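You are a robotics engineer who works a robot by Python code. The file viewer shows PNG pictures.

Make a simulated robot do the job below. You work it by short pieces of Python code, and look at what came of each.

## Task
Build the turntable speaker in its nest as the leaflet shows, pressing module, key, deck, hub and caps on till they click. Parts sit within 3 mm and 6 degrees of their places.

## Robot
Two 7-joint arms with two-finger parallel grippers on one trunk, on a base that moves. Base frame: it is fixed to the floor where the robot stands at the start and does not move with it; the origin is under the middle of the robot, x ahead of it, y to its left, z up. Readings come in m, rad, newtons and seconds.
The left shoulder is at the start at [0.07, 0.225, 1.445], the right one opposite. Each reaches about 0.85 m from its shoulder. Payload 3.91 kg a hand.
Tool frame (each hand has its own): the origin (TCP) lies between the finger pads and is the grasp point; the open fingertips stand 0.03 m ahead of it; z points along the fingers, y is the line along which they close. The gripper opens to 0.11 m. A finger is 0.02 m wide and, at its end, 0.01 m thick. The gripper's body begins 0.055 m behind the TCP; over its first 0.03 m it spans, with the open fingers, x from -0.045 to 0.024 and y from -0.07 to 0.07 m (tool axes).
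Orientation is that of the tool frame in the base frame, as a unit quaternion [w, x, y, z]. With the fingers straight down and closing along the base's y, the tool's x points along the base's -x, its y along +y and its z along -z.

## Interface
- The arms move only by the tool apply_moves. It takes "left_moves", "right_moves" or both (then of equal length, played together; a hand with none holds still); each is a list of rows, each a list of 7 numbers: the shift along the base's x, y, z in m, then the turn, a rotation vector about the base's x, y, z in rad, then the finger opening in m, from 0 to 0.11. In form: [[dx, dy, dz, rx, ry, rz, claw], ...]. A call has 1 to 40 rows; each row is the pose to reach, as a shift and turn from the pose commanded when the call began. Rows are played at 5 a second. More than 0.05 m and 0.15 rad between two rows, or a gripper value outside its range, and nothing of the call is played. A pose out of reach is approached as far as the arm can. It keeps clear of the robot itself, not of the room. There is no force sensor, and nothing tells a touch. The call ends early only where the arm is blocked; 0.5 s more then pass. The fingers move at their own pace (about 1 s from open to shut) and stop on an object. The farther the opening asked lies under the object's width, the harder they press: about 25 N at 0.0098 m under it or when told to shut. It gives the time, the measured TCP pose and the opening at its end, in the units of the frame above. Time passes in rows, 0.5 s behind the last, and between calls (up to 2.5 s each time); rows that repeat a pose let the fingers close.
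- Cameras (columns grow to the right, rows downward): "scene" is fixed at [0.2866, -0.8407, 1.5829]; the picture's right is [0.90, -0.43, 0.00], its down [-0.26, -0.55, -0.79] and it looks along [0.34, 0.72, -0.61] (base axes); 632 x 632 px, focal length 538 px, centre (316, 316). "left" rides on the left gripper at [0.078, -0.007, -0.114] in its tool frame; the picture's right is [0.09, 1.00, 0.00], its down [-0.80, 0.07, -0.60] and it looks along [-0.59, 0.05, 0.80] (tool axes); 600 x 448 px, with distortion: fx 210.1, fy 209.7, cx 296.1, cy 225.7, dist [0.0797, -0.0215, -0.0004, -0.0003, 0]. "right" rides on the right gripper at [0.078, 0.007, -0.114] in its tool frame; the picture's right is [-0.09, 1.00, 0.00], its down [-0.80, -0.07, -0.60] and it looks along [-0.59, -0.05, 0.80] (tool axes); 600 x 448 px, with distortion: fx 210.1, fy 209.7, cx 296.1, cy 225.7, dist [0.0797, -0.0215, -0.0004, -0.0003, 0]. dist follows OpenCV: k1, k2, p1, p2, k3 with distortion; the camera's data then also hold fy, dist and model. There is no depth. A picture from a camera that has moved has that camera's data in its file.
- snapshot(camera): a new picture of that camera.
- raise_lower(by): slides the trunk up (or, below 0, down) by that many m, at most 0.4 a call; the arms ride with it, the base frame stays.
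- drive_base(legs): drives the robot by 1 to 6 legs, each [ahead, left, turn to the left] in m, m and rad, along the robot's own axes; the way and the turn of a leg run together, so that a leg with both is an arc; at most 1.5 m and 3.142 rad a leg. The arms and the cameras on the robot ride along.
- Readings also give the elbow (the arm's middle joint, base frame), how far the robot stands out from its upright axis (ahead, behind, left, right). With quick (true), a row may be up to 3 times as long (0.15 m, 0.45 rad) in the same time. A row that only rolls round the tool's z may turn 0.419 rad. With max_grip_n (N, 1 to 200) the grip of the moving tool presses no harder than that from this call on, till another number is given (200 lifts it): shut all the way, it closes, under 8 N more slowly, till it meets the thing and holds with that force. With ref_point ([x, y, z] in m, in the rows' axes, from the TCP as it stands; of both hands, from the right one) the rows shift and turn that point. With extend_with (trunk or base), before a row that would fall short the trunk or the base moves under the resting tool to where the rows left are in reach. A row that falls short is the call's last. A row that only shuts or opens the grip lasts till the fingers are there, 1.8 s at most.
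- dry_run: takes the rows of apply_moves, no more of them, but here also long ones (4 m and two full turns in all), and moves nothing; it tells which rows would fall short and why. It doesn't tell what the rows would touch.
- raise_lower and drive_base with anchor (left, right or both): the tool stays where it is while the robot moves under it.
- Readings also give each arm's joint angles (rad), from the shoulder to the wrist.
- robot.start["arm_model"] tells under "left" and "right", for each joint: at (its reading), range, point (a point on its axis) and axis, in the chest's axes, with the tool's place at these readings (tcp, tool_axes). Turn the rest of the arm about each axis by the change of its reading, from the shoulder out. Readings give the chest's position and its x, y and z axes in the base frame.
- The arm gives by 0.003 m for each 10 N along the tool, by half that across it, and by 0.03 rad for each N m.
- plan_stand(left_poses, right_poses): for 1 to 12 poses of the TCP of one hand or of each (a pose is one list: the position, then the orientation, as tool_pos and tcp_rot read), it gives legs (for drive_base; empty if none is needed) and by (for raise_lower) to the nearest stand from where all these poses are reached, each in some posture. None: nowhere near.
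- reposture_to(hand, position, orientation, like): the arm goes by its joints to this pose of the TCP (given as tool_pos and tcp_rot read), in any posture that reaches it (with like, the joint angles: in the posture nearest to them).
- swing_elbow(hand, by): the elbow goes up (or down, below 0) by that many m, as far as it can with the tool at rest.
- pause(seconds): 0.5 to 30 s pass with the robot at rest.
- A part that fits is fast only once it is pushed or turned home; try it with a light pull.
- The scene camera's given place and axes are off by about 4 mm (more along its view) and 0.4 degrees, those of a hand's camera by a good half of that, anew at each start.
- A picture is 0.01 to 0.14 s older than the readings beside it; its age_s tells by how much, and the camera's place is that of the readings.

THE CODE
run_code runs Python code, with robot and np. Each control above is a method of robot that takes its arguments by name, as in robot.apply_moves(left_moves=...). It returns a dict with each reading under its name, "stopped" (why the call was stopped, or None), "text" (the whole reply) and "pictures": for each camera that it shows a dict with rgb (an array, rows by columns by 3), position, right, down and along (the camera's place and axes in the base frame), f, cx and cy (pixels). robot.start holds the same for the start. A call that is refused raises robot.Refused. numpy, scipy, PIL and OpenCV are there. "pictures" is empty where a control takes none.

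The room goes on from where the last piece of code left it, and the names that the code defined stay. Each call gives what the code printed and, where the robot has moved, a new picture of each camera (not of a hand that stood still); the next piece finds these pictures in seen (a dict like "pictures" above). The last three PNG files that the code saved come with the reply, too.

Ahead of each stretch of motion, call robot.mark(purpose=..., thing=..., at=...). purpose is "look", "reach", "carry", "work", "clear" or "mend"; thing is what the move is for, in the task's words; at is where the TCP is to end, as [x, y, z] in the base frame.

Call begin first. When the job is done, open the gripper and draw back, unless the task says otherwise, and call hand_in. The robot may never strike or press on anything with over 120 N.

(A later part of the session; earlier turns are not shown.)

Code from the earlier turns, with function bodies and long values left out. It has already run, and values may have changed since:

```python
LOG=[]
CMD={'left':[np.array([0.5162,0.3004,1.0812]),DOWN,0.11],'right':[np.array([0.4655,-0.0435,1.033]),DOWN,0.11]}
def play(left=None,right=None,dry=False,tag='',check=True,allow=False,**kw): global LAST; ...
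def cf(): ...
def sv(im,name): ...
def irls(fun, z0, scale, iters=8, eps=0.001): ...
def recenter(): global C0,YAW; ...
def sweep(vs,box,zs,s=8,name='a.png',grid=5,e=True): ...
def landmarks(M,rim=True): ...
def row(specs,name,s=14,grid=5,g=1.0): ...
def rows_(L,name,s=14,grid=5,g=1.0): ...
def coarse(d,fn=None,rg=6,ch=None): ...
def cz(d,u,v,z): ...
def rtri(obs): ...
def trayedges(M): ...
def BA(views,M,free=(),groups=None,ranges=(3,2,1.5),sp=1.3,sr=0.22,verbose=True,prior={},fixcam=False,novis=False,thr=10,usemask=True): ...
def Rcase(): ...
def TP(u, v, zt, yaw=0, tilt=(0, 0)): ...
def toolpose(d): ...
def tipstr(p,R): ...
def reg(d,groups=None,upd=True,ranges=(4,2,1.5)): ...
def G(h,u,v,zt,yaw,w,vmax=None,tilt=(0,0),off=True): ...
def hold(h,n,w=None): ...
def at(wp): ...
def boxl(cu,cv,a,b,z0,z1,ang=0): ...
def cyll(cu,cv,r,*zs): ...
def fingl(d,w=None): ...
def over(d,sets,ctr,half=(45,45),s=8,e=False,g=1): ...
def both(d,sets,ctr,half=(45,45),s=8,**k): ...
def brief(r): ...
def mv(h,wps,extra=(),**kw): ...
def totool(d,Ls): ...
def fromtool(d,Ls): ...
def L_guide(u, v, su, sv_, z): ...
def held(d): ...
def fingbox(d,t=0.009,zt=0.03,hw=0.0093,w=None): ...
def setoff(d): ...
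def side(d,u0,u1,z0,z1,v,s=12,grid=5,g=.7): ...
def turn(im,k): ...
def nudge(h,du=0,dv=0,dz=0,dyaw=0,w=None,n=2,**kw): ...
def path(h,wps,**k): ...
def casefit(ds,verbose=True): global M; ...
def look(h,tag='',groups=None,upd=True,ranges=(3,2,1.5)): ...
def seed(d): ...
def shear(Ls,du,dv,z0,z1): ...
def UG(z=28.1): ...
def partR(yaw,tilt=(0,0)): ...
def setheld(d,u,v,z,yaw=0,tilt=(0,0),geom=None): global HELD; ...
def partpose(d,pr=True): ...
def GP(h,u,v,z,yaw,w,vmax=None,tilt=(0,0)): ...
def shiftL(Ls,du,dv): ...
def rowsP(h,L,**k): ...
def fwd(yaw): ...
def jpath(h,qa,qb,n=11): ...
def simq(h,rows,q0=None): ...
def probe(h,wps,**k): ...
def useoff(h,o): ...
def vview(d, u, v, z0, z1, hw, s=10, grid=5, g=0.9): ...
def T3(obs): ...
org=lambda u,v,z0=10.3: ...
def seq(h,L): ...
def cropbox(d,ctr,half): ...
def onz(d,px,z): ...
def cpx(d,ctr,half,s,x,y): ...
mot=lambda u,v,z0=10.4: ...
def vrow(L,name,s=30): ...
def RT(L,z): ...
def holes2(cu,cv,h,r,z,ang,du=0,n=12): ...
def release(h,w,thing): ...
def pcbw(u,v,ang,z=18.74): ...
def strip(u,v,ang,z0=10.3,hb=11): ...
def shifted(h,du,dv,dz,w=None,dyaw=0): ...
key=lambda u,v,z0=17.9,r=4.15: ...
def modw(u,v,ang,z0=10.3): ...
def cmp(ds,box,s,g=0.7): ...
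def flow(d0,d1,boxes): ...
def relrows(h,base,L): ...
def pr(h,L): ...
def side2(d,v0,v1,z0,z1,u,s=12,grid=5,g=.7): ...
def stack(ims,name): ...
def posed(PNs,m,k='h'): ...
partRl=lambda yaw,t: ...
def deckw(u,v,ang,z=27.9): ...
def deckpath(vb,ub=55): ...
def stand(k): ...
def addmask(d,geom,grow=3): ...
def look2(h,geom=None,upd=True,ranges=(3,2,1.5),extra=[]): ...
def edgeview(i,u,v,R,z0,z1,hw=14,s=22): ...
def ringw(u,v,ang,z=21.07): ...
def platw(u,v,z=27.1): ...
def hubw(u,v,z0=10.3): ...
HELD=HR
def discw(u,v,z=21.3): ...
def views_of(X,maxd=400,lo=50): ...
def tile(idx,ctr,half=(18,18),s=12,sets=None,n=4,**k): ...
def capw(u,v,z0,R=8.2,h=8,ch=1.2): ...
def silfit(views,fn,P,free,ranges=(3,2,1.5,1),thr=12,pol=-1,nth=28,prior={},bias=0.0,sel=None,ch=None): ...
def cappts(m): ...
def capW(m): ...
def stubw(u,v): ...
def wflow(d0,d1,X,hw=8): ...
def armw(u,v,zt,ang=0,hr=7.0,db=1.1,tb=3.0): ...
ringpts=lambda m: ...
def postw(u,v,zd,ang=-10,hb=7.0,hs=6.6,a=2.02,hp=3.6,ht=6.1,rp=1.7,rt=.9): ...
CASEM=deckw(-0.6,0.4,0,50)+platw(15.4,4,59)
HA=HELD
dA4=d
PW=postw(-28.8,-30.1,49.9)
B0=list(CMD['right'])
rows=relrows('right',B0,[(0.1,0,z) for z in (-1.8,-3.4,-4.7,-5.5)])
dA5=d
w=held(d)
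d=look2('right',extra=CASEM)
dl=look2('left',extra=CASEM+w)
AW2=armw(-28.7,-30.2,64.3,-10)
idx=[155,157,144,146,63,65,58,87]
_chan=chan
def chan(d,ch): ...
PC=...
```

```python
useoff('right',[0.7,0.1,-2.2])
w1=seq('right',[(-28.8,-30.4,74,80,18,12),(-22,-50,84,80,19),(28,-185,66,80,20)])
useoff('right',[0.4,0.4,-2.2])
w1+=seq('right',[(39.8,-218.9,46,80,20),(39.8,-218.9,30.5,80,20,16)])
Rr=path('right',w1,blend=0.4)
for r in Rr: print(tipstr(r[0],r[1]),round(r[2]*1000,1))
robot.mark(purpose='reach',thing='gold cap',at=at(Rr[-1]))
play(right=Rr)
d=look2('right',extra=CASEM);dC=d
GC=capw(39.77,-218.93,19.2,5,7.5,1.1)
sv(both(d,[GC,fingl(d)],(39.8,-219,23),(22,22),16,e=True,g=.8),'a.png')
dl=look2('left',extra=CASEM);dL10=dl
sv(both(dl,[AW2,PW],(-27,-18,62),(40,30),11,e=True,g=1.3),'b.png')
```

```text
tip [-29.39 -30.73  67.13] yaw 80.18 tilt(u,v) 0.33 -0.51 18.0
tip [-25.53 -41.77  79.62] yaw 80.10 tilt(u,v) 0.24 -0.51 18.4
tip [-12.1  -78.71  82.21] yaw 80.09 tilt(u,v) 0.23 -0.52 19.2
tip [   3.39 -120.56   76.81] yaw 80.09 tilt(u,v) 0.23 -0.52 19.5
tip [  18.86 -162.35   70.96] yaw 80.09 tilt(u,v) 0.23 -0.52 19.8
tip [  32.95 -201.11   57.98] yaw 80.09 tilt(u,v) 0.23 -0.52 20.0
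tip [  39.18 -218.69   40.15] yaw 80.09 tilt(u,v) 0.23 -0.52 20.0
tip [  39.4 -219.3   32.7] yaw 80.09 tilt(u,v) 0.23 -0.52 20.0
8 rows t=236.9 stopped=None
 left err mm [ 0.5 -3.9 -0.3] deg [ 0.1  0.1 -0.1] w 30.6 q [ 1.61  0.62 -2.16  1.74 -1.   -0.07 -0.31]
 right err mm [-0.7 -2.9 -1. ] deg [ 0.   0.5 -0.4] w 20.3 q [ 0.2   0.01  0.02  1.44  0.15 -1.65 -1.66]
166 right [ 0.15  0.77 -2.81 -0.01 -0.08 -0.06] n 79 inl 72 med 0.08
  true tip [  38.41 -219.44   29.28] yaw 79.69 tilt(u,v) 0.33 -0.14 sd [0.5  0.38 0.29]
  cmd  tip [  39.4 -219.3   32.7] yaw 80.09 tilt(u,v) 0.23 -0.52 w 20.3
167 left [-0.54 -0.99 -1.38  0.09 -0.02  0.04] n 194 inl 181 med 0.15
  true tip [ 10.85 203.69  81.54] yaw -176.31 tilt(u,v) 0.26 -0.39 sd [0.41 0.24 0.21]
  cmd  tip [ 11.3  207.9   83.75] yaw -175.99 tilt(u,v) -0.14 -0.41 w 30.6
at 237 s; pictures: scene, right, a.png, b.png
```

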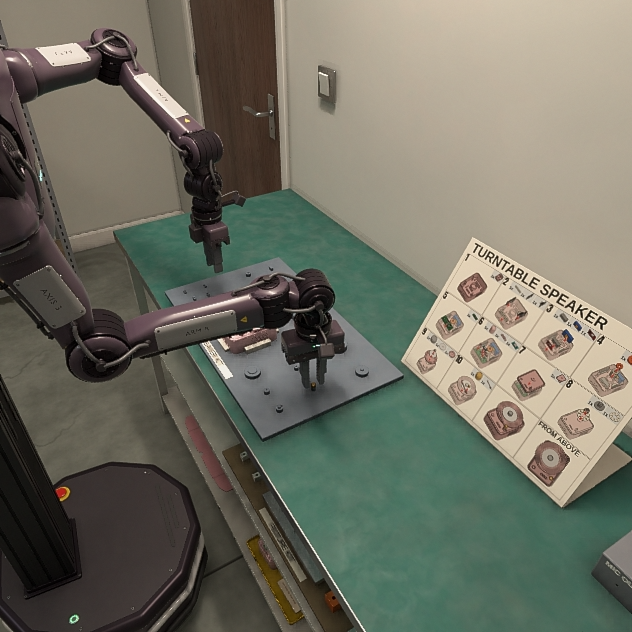

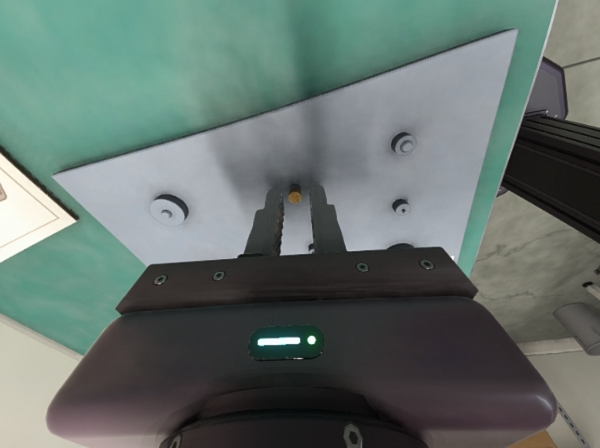

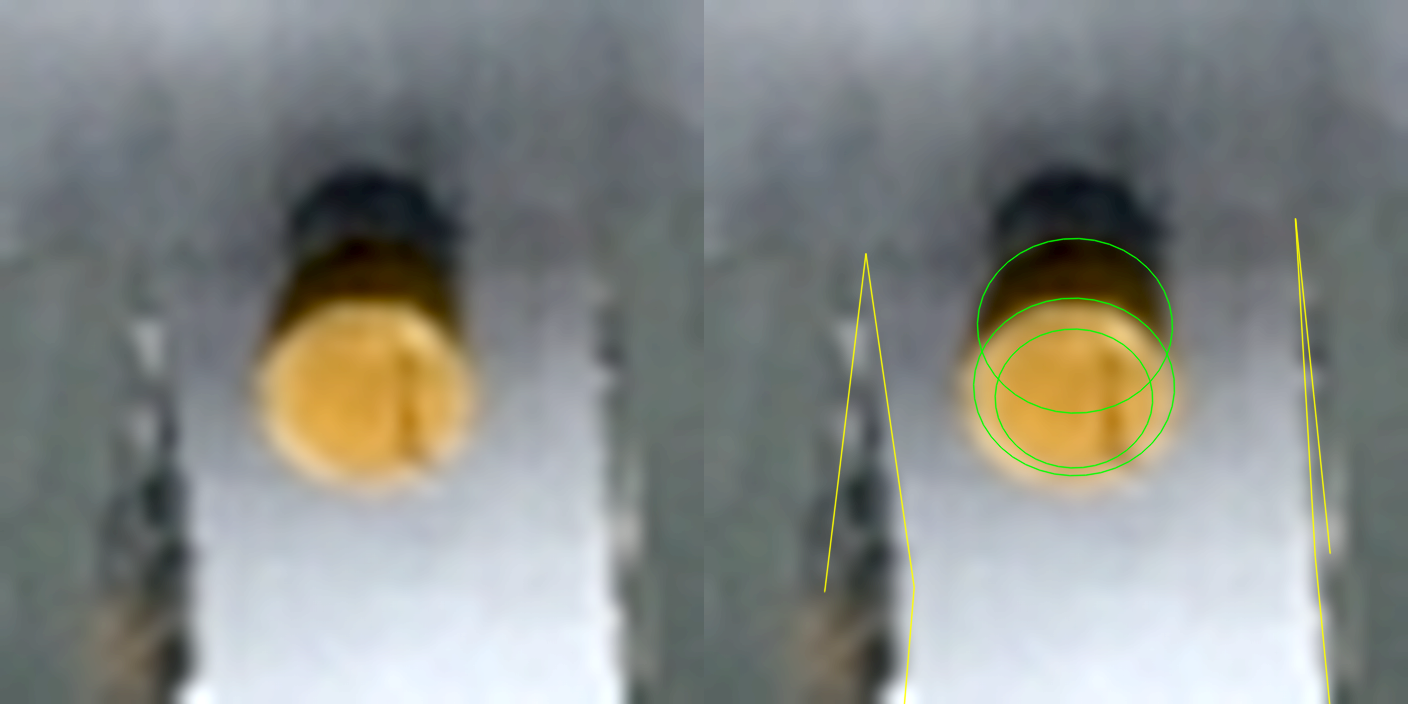

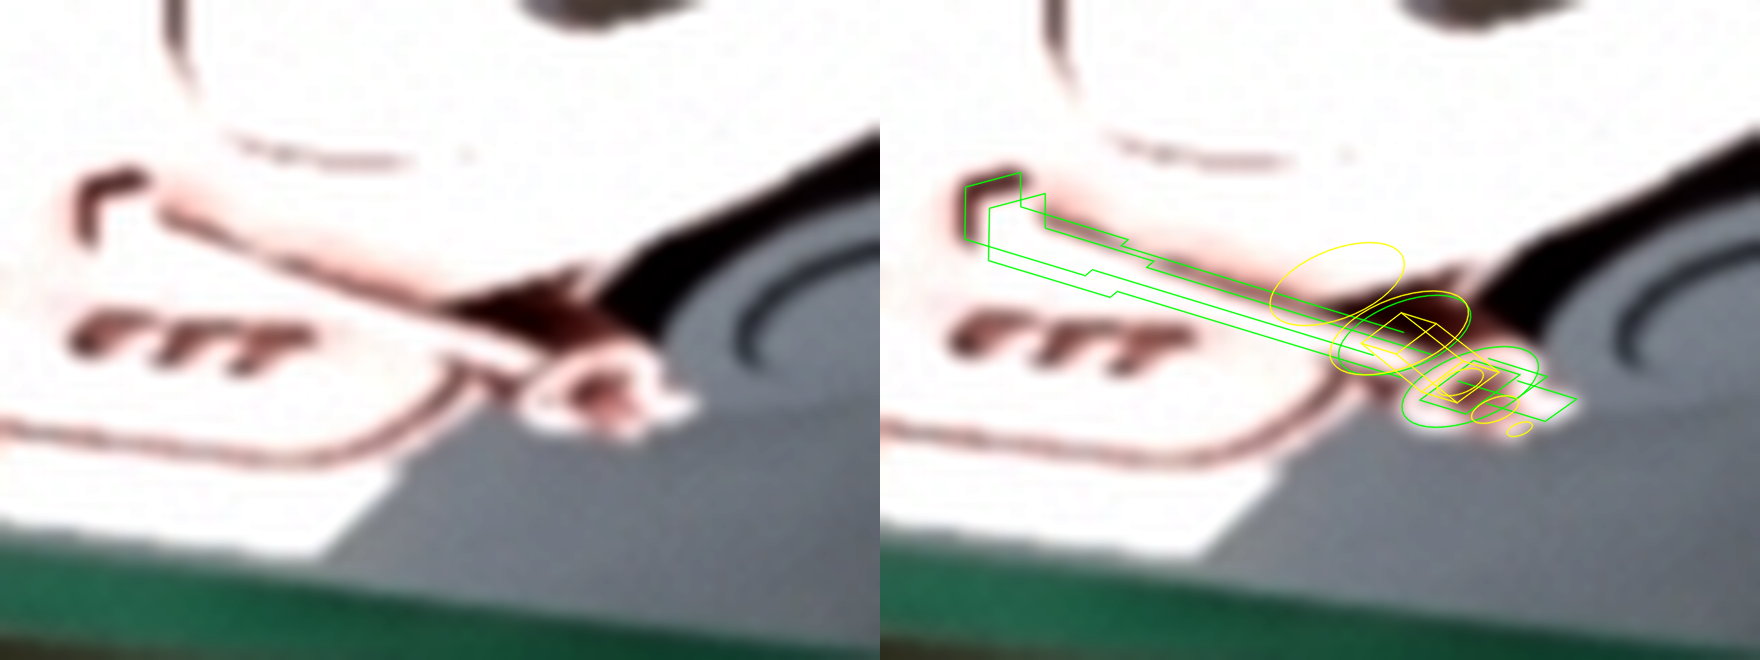

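```python
useoff('right',[-0.3,0.1,-2.6])
rows=seq('right',[(39.9,-218.8,z,80,w) for z,w in((25.5,18),(22.3,16),(21.0,15),(21.0,15))]);rows.append([rows[-1][0],rows[-1][1],0.0])
robot.mark(purpose='reach',thing='gold cap',at=at(rows[-1]))
play(right=rows,max_grip_n=35)
d=look2('right',extra=CASEM);dC2=d
GC=capw(39.77,-218.93,19.2,5.1,8,1.1)
sv(both(d,[GC,fingl(d)],(39.8,-219,23),(16,16),22,e=True,g=.8),'a.png')
rows_([[(dC,(31,49,-228,-210),26.1),(dC2,(31,49,-228,-210),26.1)]],'b.png',s=40,grid=2,g=.9)
```

```text
5 rows t=238.3 stopped=None
 left err mm [ 0.3 -3.9 -0.3] deg [ 0.1  0.1 -0.1] w 30.6 q [ 1.61  0.62 -2.16  1.74 -1.   -0.07 -0.31]
 right err mm [-0.6 -1.7 -0.4] deg [-0.1  0.2 -0.4] w 9.3 q [ 0.21  0.01  0.01  1.42  0.14 -1.62 -1.66]
168 right [-0.83  0.51 -2.81  0.03 -0.19  0.05] n 81 inl 75 med 0.08
  true tip [  39.52 -217.46   20.75] yaw 80.15 tilt(u,v) -0.22 -0.13 sd [0.46 0.33 0.26]
  cmd  tip [  40.2 -218.9   23.6] yaw 80.39 tilt(u,v) -0.10 -0.37 w 9.3
at 238 s; pictures: scene, right, a.png, b.png
```

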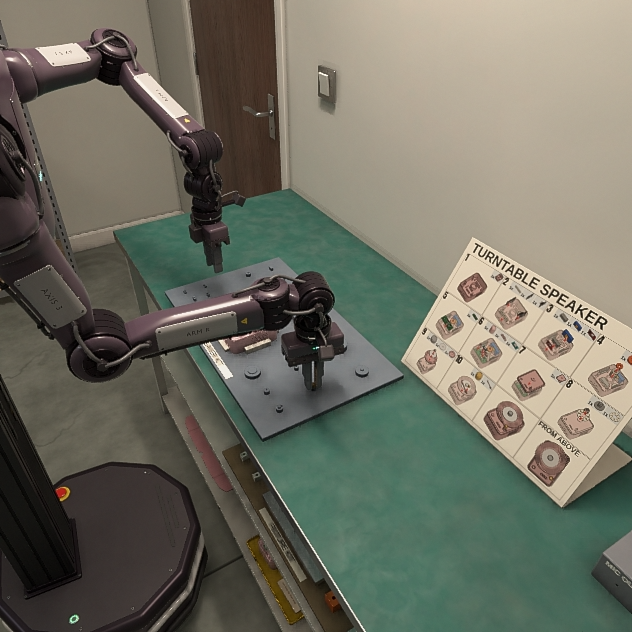

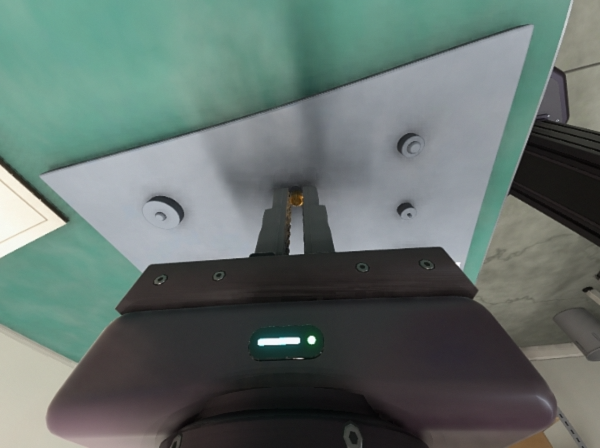

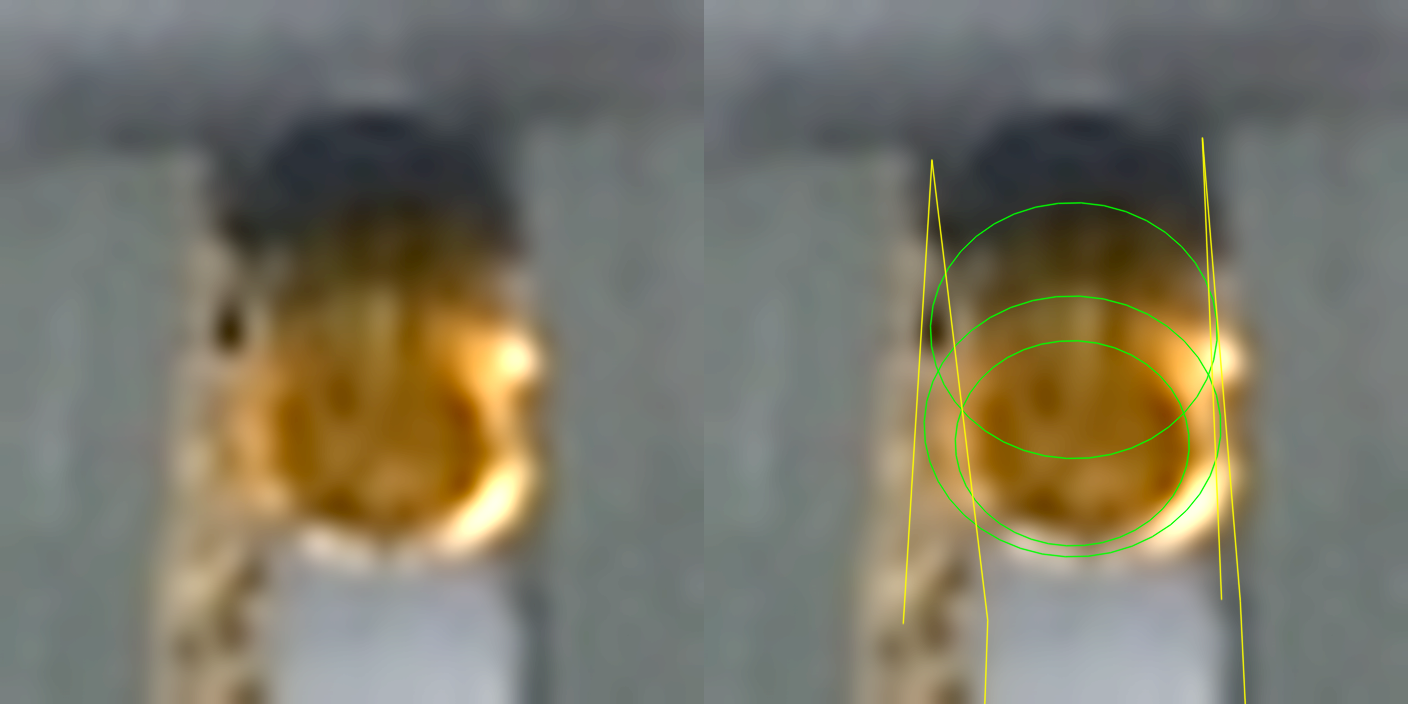

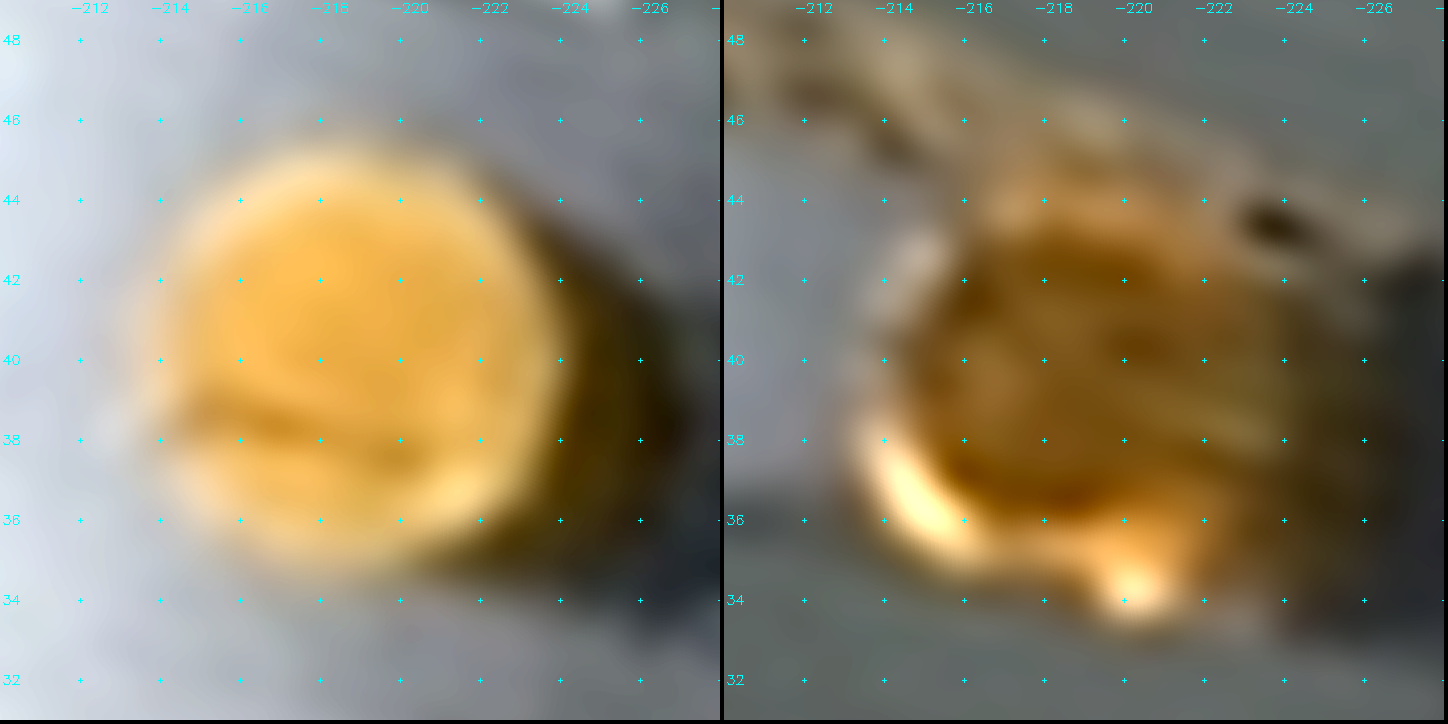

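```python
setheld(dC2,39.4,-218.8,19.2,0,geom=capw(39.4,-218.8,19.2,5.1,8,1.1));HC=HELD
useoff('right',[0.7,0.1,-2.0])
w1=[shifted('right',0,0,12)+[0.010]]
w2=rowsP('right',[(32,-195,62,0,0),(-2,-100,88,0,0),(-28.5,-32,87,0,0),(-28.8,-30.1,73,0,0,12)])
Rr=path('right',w1+w2,blend=0.4)
for r in Rr: print(tipstr(r[0],r[1]),round(r[2]*1000,1))
robot.mark(purpose='carry',thing='gold cap',at=at(Rr[-1]))
play(right=Rr)
d=look2('right',HC,extra=CASEM);dC3=d
partpose(d);w=held(d)
dl=look2('left',extra=CASEM+w);dL11=dl
sv(both(d,[w,PW,AW2],(-28,-28,70),(22,30),16,e=True,g=.8),'a.png')
sv(both(dl,[w,PW,AW2],(-28,-26,68),(26,22),17,e=True,g=.8),'b.png')
sv(cmp([dC2,dC3],(282,182,312,214),24),'c.png')
```

```text
tip [  40.17 -218.83   27.66] yaw 80.39 tilt(u,v) -0.10 -0.37 0.0
tip [  38.07 -212.8    41.59] yaw 80.39 tilt(u,v) -0.10 -0.37 0.0
tip [  29.01 -187.12   64.71] yaw 80.39 tilt(u,v) -0.10 -0.37 0.0
tip [  16.01 -150.7    77.32] yaw 80.39 tilt(u,v) -0.10 -0.37 0.0
tip [   2.43 -112.92   87.16] yaw 80.39 tilt(u,v) -0.10 -0.37 0.0
tip [-12.3  -73.88  91.04] yaw 80.39 tilt(u,v) -0.10 -0.37 0.0
tip [-25.53 -39.78  89.36] yaw 80.39 tilt(u,v) -0.10 -0.37 0.0
tip [-29.23 -29.64  81.33] yaw 80.39 tilt(u,v) -0.10 -0.37 0.0
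tip [-29.38 -28.86  76.55] yaw 80.39 tilt(u,v) -0.10 -0.37 0.0
9 rows t=240.5 stopped=None
 left err mm [ 0.2 -3.6 -0.5] deg [ 0.1  0.1 -0.1] w 30.6 q [ 1.6   0.62 -2.16  1.74 -1.   -0.07 -0.31]
 right err mm [0.6 0.3 0. ] deg [-0.1  0.4 -0.4] w 9.3 q [ 0.08  0.04 -0.55  1.74  0.33 -1.8  -1.27]
169 right [ 1.93 -0.32 -2.03 -0.05 -0.    0.04] n 200 inl 199 med 0.14
  true tip [-29.2  -27.71  74.25] yaw 80.16 tilt(u,v) -0.31 0.06 sd [0.3  0.46 0.28]
  cmd  tip [-29.38 -28.86  76.55] yaw 80.39 tilt(u,v) -0.10 -0.37 w 9.3
  part at [-29.32 -29.05  72.7 ] yaw 0.01 tilt [-0.09  0.19]
held centre [-29.31 -29.05  76.7 ] min [-34.42 -34.15  72.68] max [-24.2  -23.94  80.72]
170 left [-0.52 -1.12 -1.42  0.11 -0.01  0.05] n 176 inl 166 med 0.11
  true tip [ 10.65 203.97  81.42] yaw -176.32 tilt(u,v) 0.24 -0.37 sd [0.41 0.26 0.21]
  cmd  tip [ 11.3  207.9   83.75] yaw -175.99 tilt(u,v) -0.14 -0.41 w 30.6
at 241 s; pictures: scene, right, a.png, b.png, c.png
```

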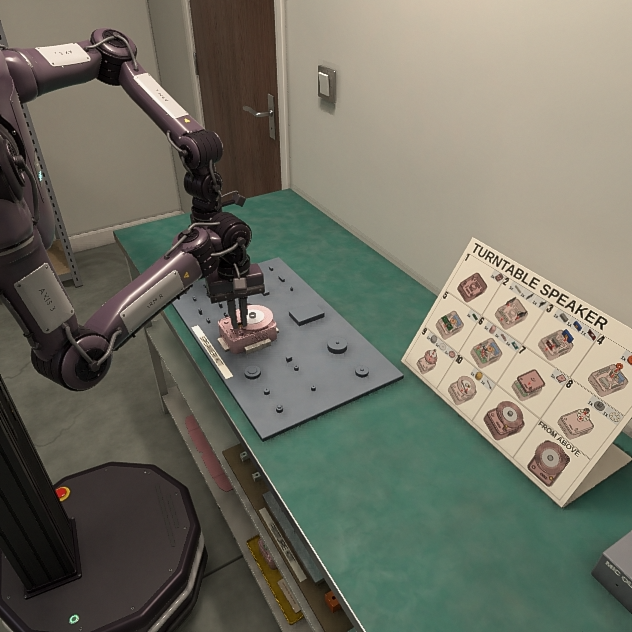

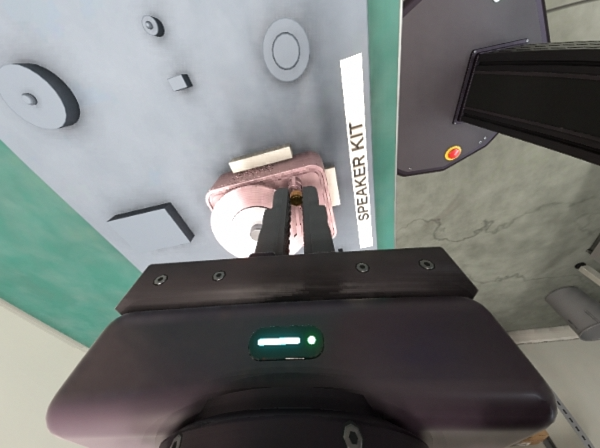

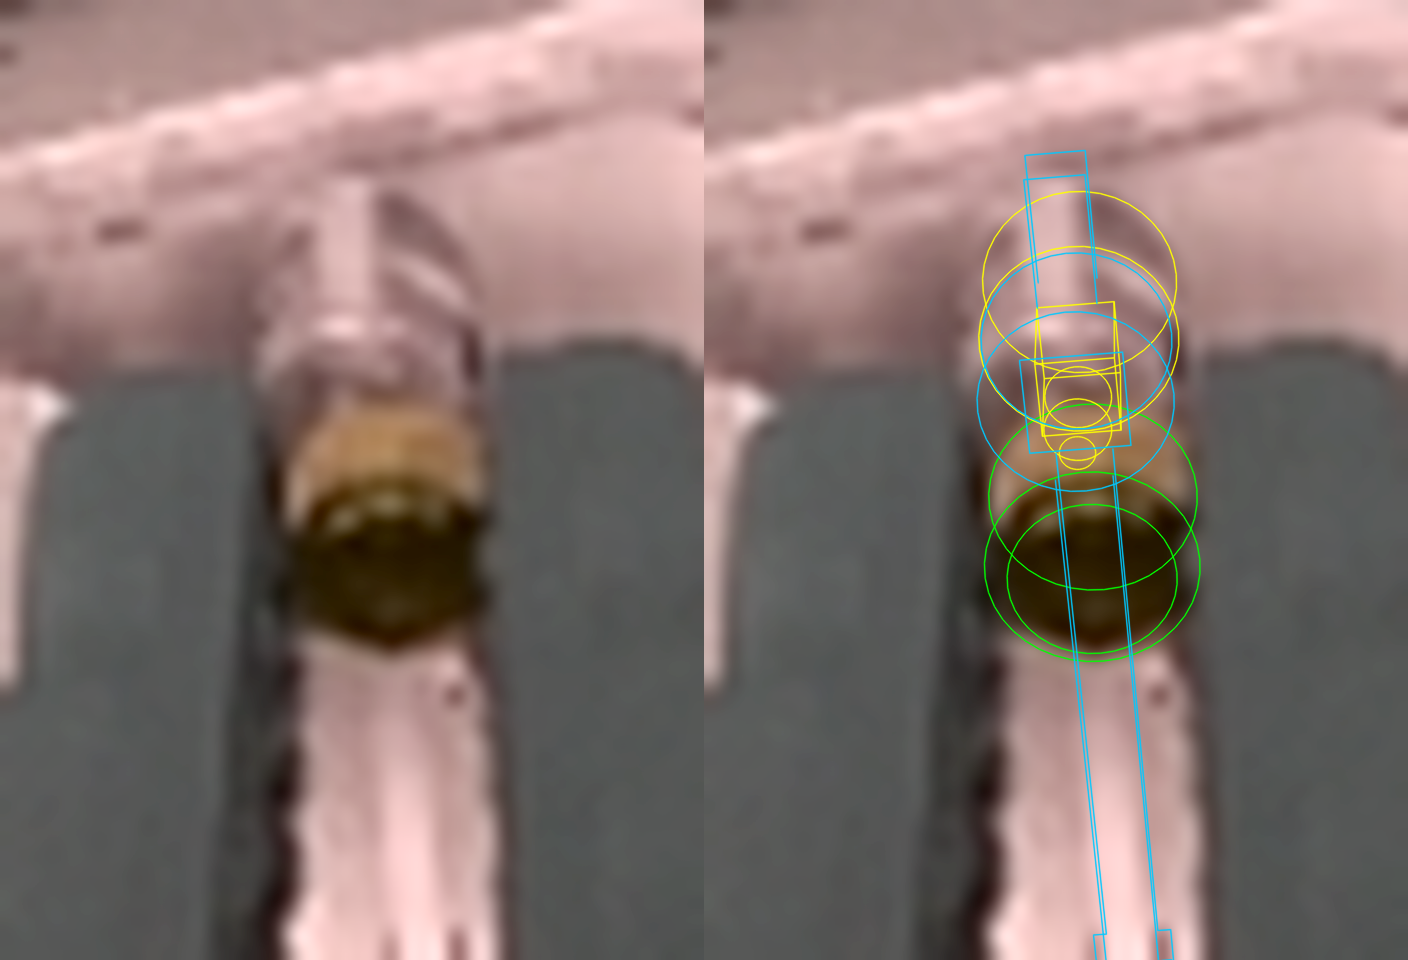

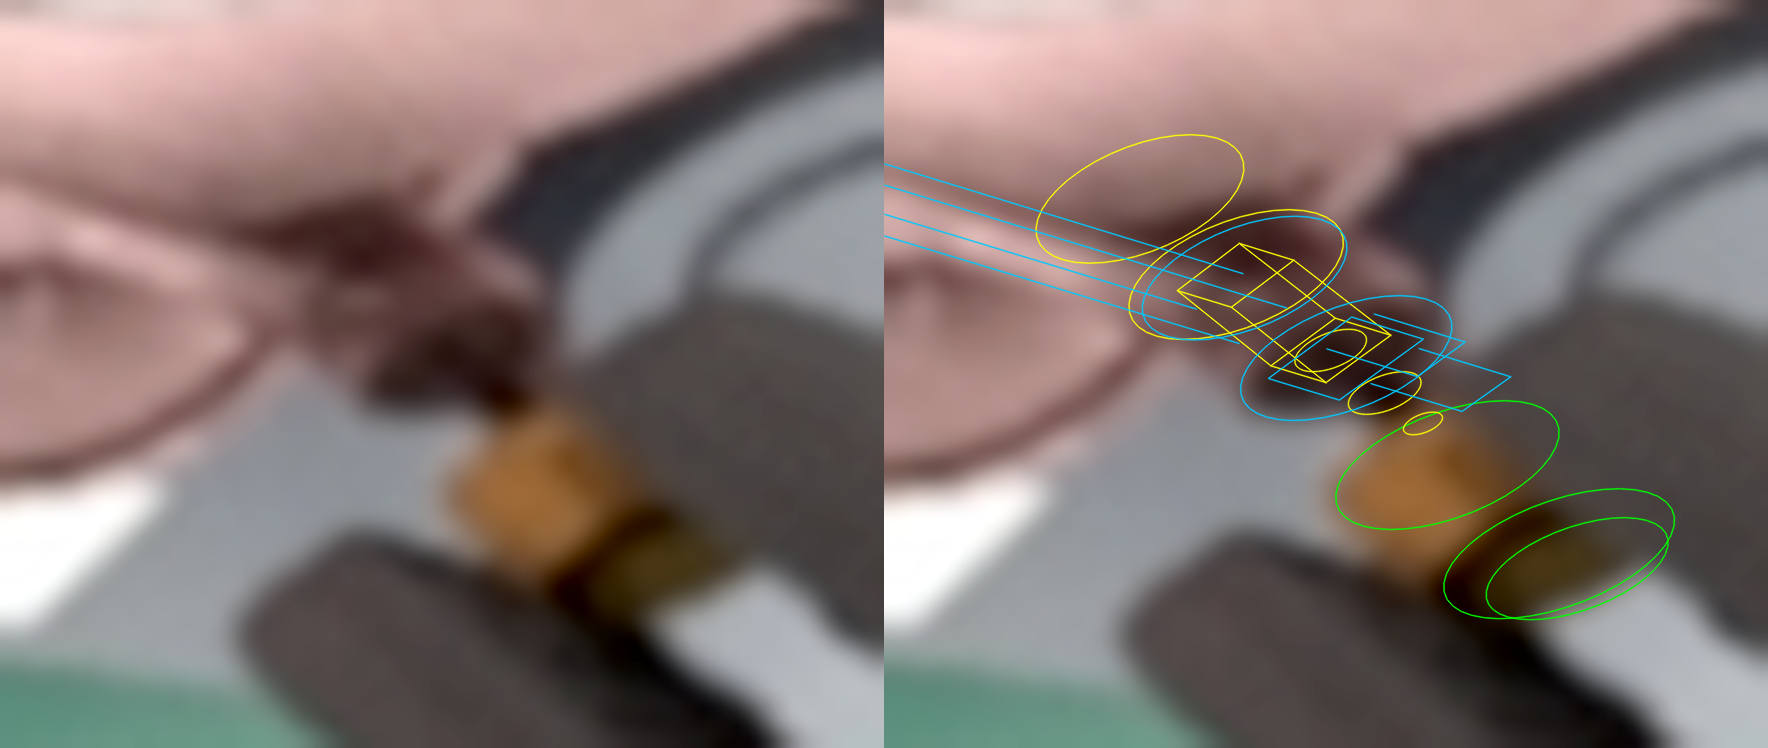

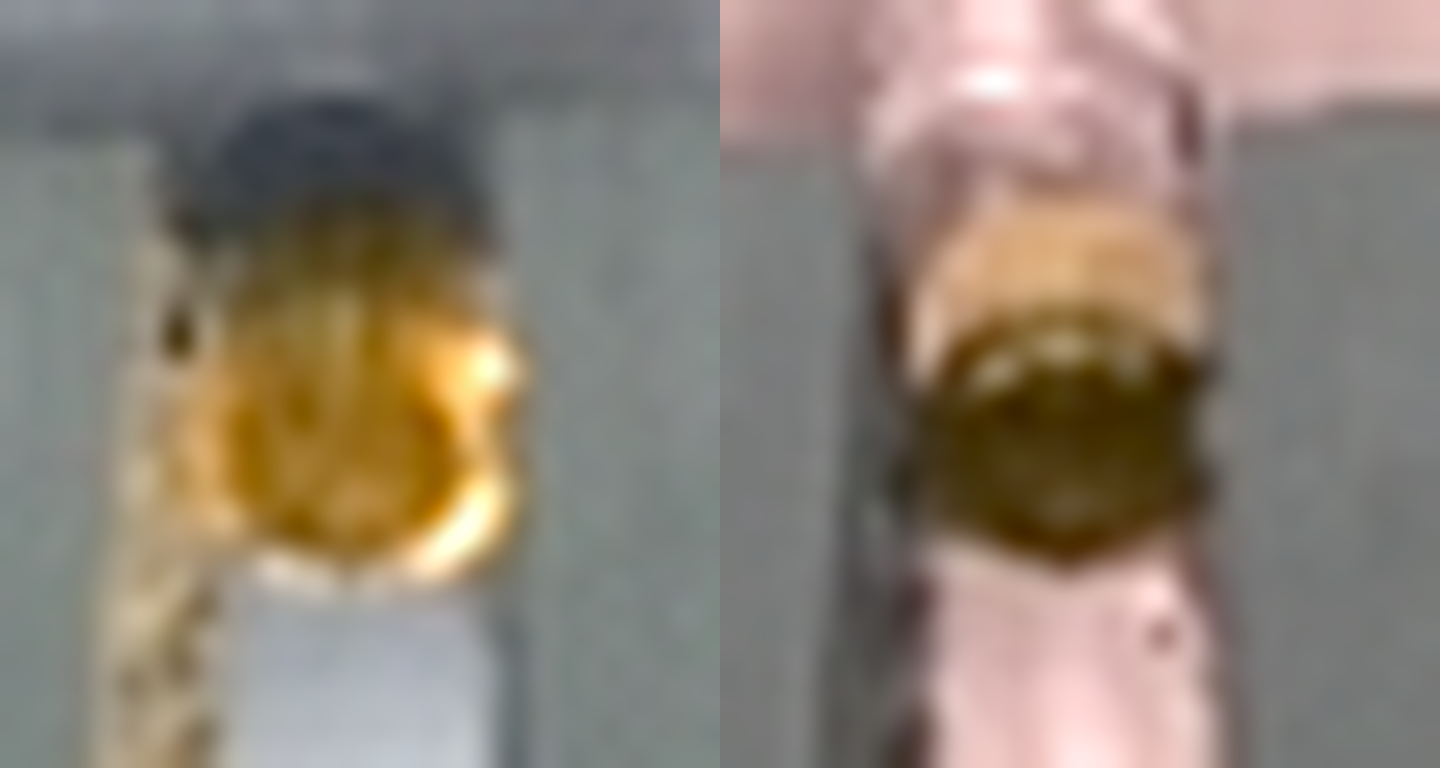

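```python
useoff('right',[0.55,0.55,-1.9])
rows=rowsP('right',[(-28.7,-30.0,z,0,0) for z in (71.4,70,68.6,67.2,66,65.0)])
robot.mark(purpose='carry',thing='gold cap',at=at(rows[-1]))
play(right=rows)
d=look2('right',HC,extra=CASEM);dC4=d
partpose(d);w=held(d)
dl=look2('left',extra=CASEM+w);dL12=dl
sv(both(d,[w,PW,AW2],(-28,-28,66),(22,30),16,e=True,g=.8),'a.png')
sv(both(dl,[w,PW,AW2],(-28,-26,66),(26,22),17,e=True,g=.8),'b.png')
sv(cmp([dC3,dC4],(282,182,312,214),24),'c.png')
```

```text
6 rows t=241.9 stopped=None
 left err mm [ 0.2 -3.4 -0.3] deg [ 0.1  0.1 -0.1] w 30.6 q [ 1.6   0.62 -2.16  1.74 -1.   -0.07 -0.31]
 right err mm [ 2.3 -0.3  1.1] deg [-0.2  0.4 -0.4] w 9.3 q [ 0.08  0.04 -0.54  1.72  0.32 -1.78 -1.28]
171 right [ 0.38  0.2  -1.37 -0.06  0.03  0.02] n 196 inl 192 med 0.11
  true tip [-27.96 -28.89  67.54] yaw 80.17 tilt(u,v) -0.31 -0.07 sd [0.28 0.44 0.27]
  cmd  tip [-29.13 -29.21  68.45] yaw 80.38 tilt(u,v) -0.01 -0.56 w 9.3
  part at [-28.08 -30.23  65.99] yaw 0.03 tilt [-0.09  0.06]
held centre [-28.08 -30.22  69.99] min [-33.18 -35.33  65.98] max [-22.97 -25.12  74.  ]
172 left [-1.04 -1.97 -1.54  0.2   0.02 -0.06] n 178 inl 168 med 0.10
  true tip [ 10.62 204.21  81.49] yaw -176.29 tilt(u,v) 0.21 -0.39 sd [0.41 0.26 0.21]
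  cmd  tip [ 11.3  207.9   83.75] yaw -175.99 tilt(u,v) -0.14 -0.41 w 30.6
at 242 s; pictures: scene, right, a.png, b.png, c.png
```

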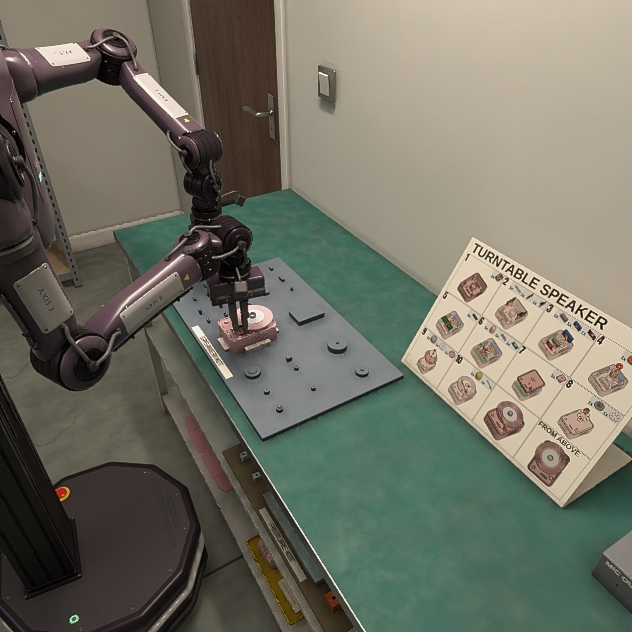

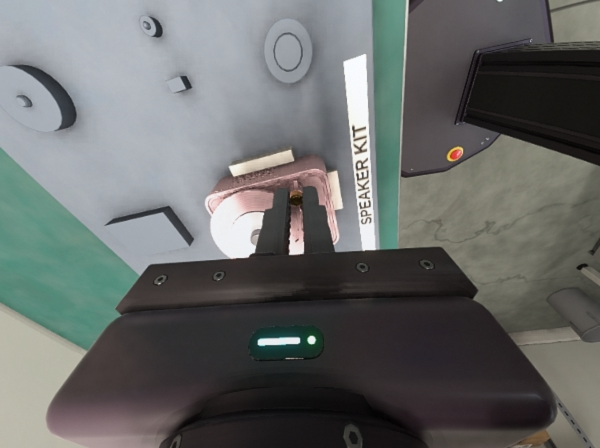

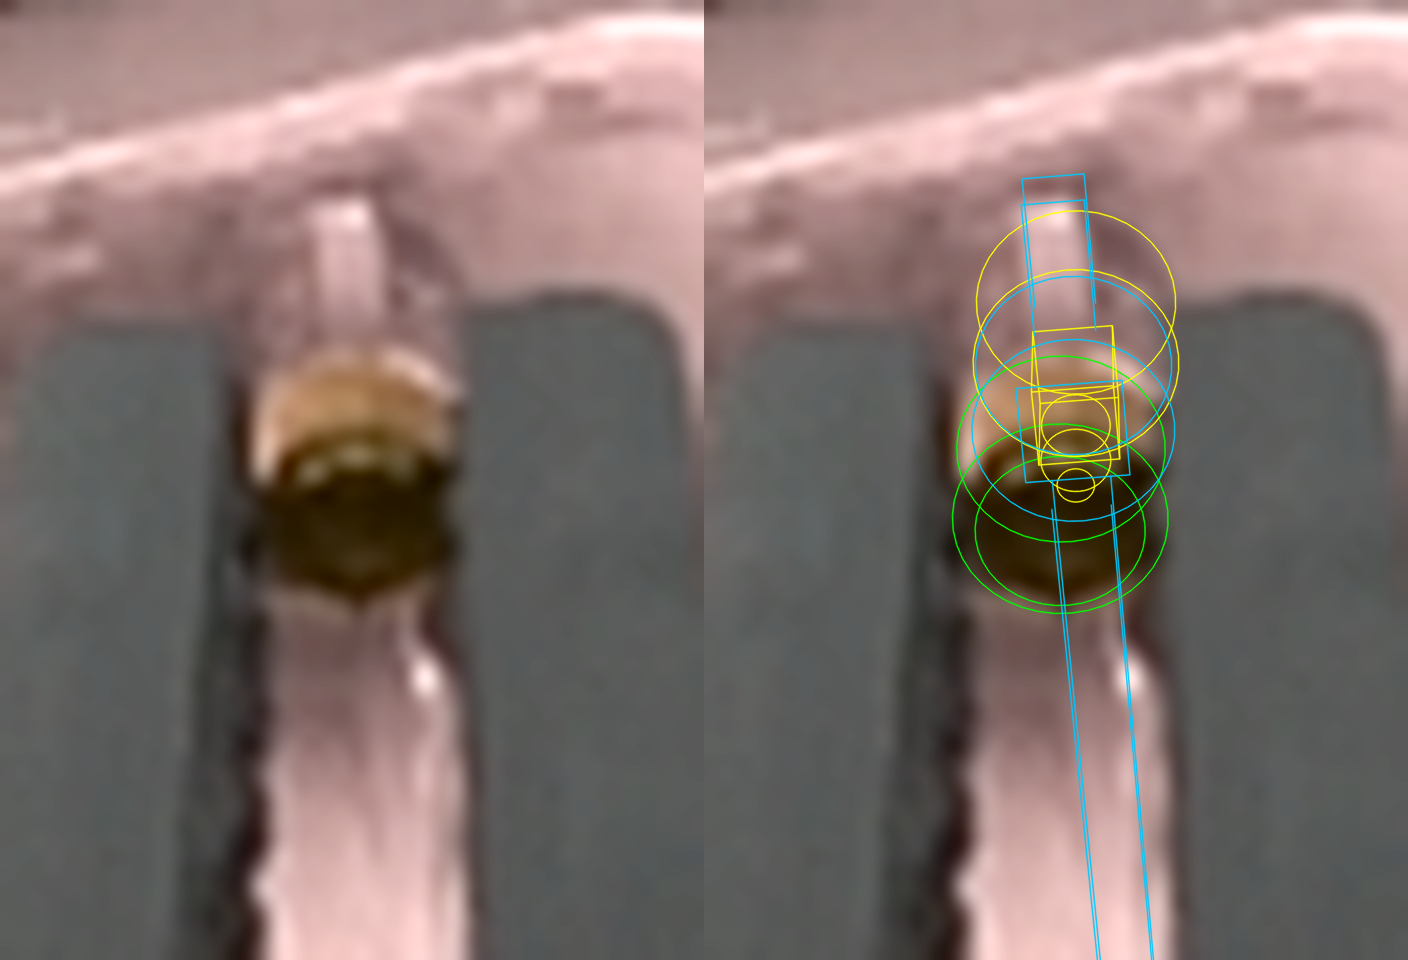

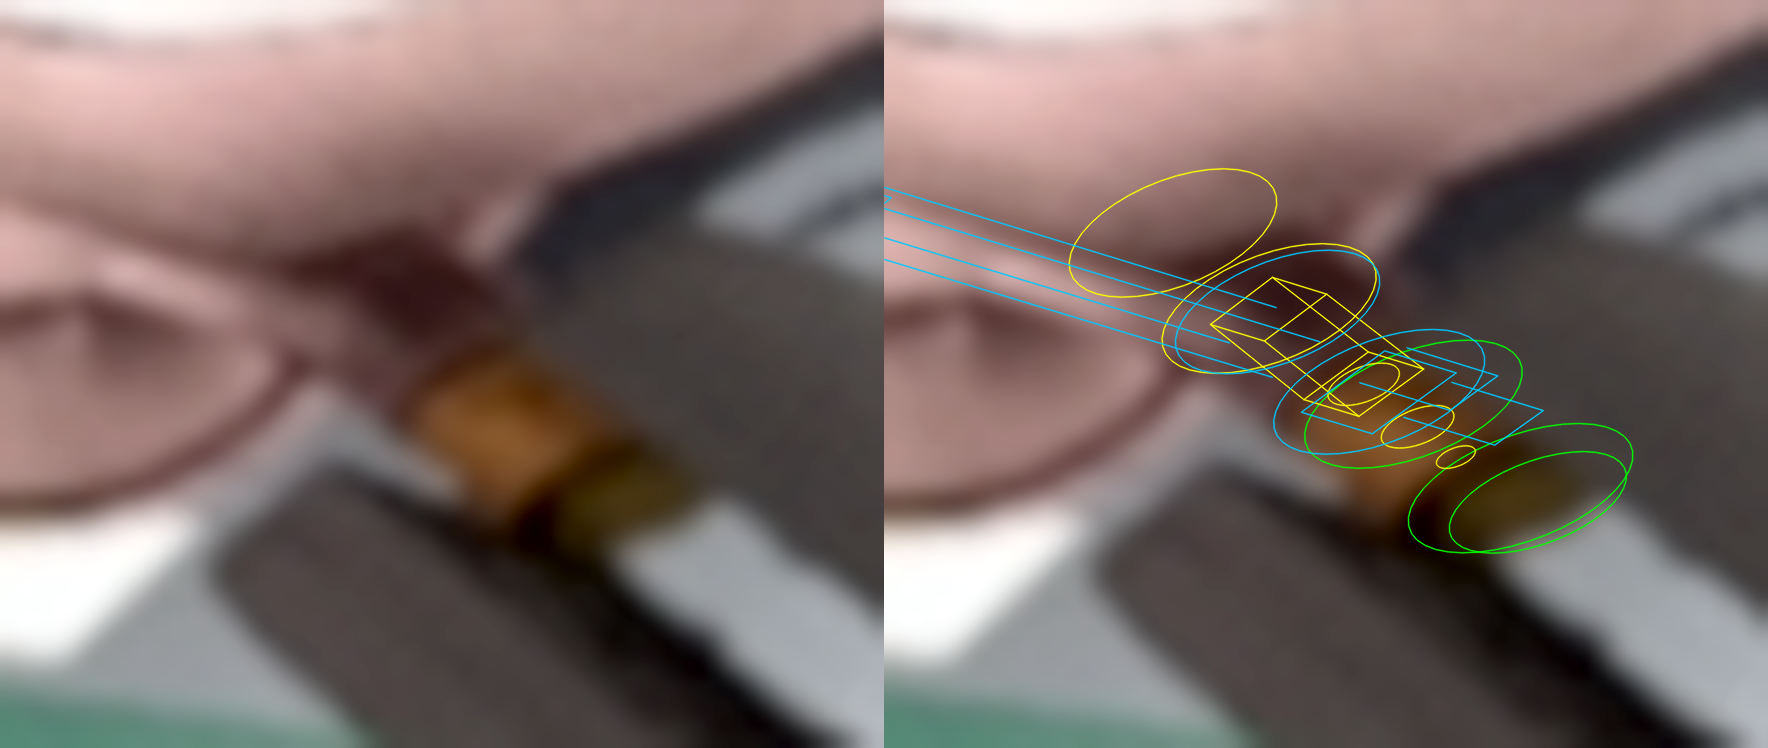

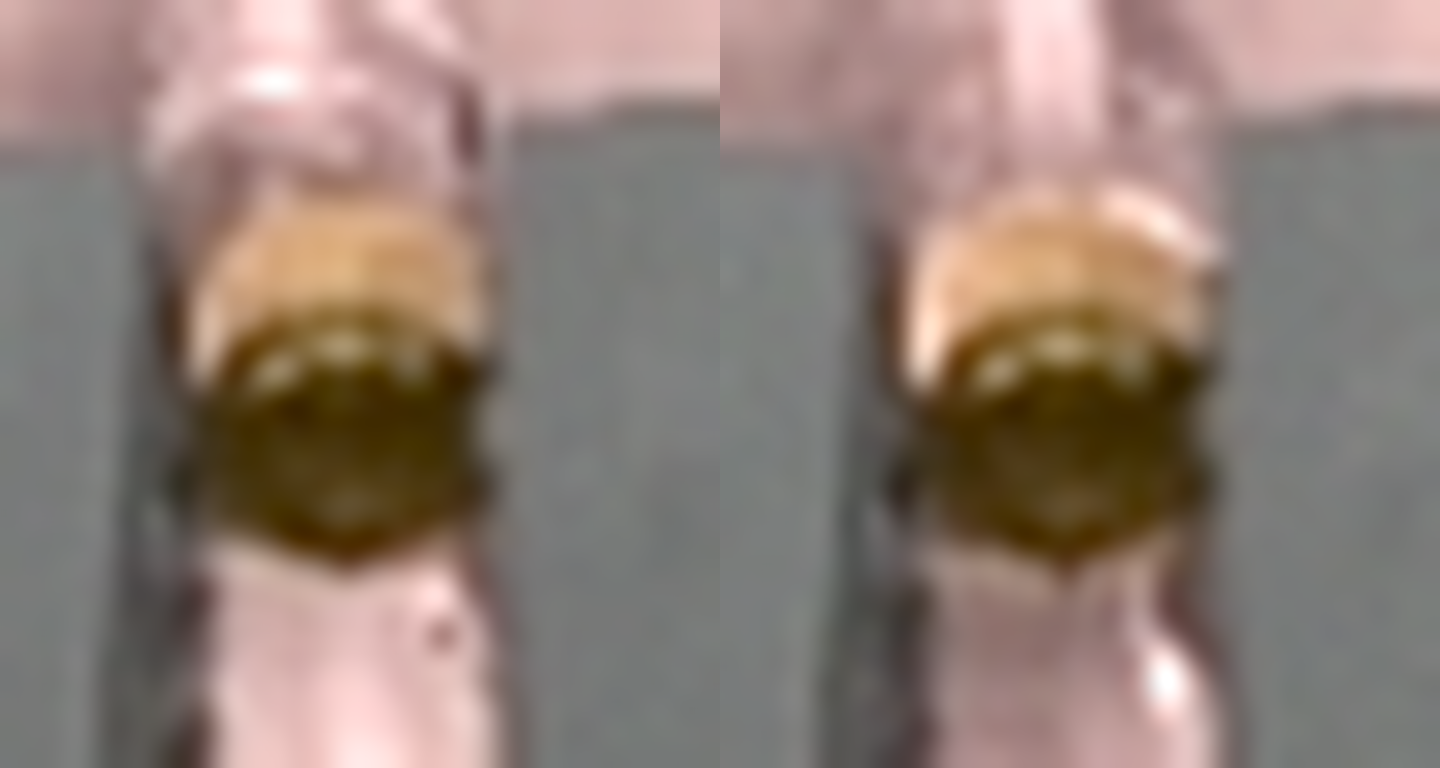

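```python
B0=list(CMD['right'])   # commands cap bottom 65.0
rows=relrows('right',B0,[(du,0,z) for du,z in ((-.3,-2),(-.5,-4.2),(-.6,-6.3),(-.7,-8.1),(-.7,-8.1))])
robot.mark(purpose='work',thing='gold cap',at=at(rows[-1]))
play(right=rows)
d=look2('right',HC,extra=CASEM,upd=False);dC5=d
partpose(d);w=held(d)
dl=look2('left',extra=CASEM+w);dL13=dl
sv(both(d,[w,PW,AW2],(-28,-28,66),(22,30),16,e=True,g=.8),'a.png')
sv(both(dl,[w,PW,AW2],(-28,-26,66),(26,22),17,e=True,g=.8),'b.png')
sv(cmp([dC4,dC5],(282,182,312,214),24),'c.png')
flow(dC4,dC5,[(291,192,303,206)])
```

```text
5 rows t=243.0 stopped=None
 left err mm [-0.6 -3.3 -0.8] deg [ 0.1  0.1 -0.2] w 30.6 q [ 1.6   0.62 -2.16  1.74 -1.   -0.07 -0.31]
 right err mm [ 1.1 -1.3  8.9] deg [-0.1  0.2 -0.3] w 9.4 q [ 0.08  0.04 -0.54  1.72  0.32 -1.77 -1.27]
173 right [ 0.84  1.45 -1.85 -0.02 -0.01 -0.04] n 196 inl 194 med 0.13
  true tip [-28.41 -28.8   66.03] yaw 80.15 tilt(u,v) -0.34 -0.37 sd [0.27 0.43 0.27]
  cmd  tip [-29.83 -29.21  60.35] yaw 80.38 tilt(u,v) -0.01 -0.56 w 9.4
  part at [-28.52 -30.14  64.48] yaw 0.01 tilt [-0.12 -0.24]
held centre [-28.53 -30.13  68.48] min [-33.64 -35.24  64.46] max [-23.42 -25.02  72.5 ]
174 left [-1.06 -2.09 -1.37  0.22  0.03 -0.06] n 183 inl 175 med 0.13
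  true tip [ 10.08 203.79  81.63] yaw -176.31 tilt(u,v) 0.25 -0.41 sd [0.41 0.26 0.21]
  cmd  tip [ 11.3  207.9   83.75] yaw -175.99 tilt(u,v) -0.14 -0.41 w 30.6
(291, 192, 303, 206) shift px (0.125, -0.125) corr 0.98
at 243 s; pictures: scene, a.png, b.png, c.png
```

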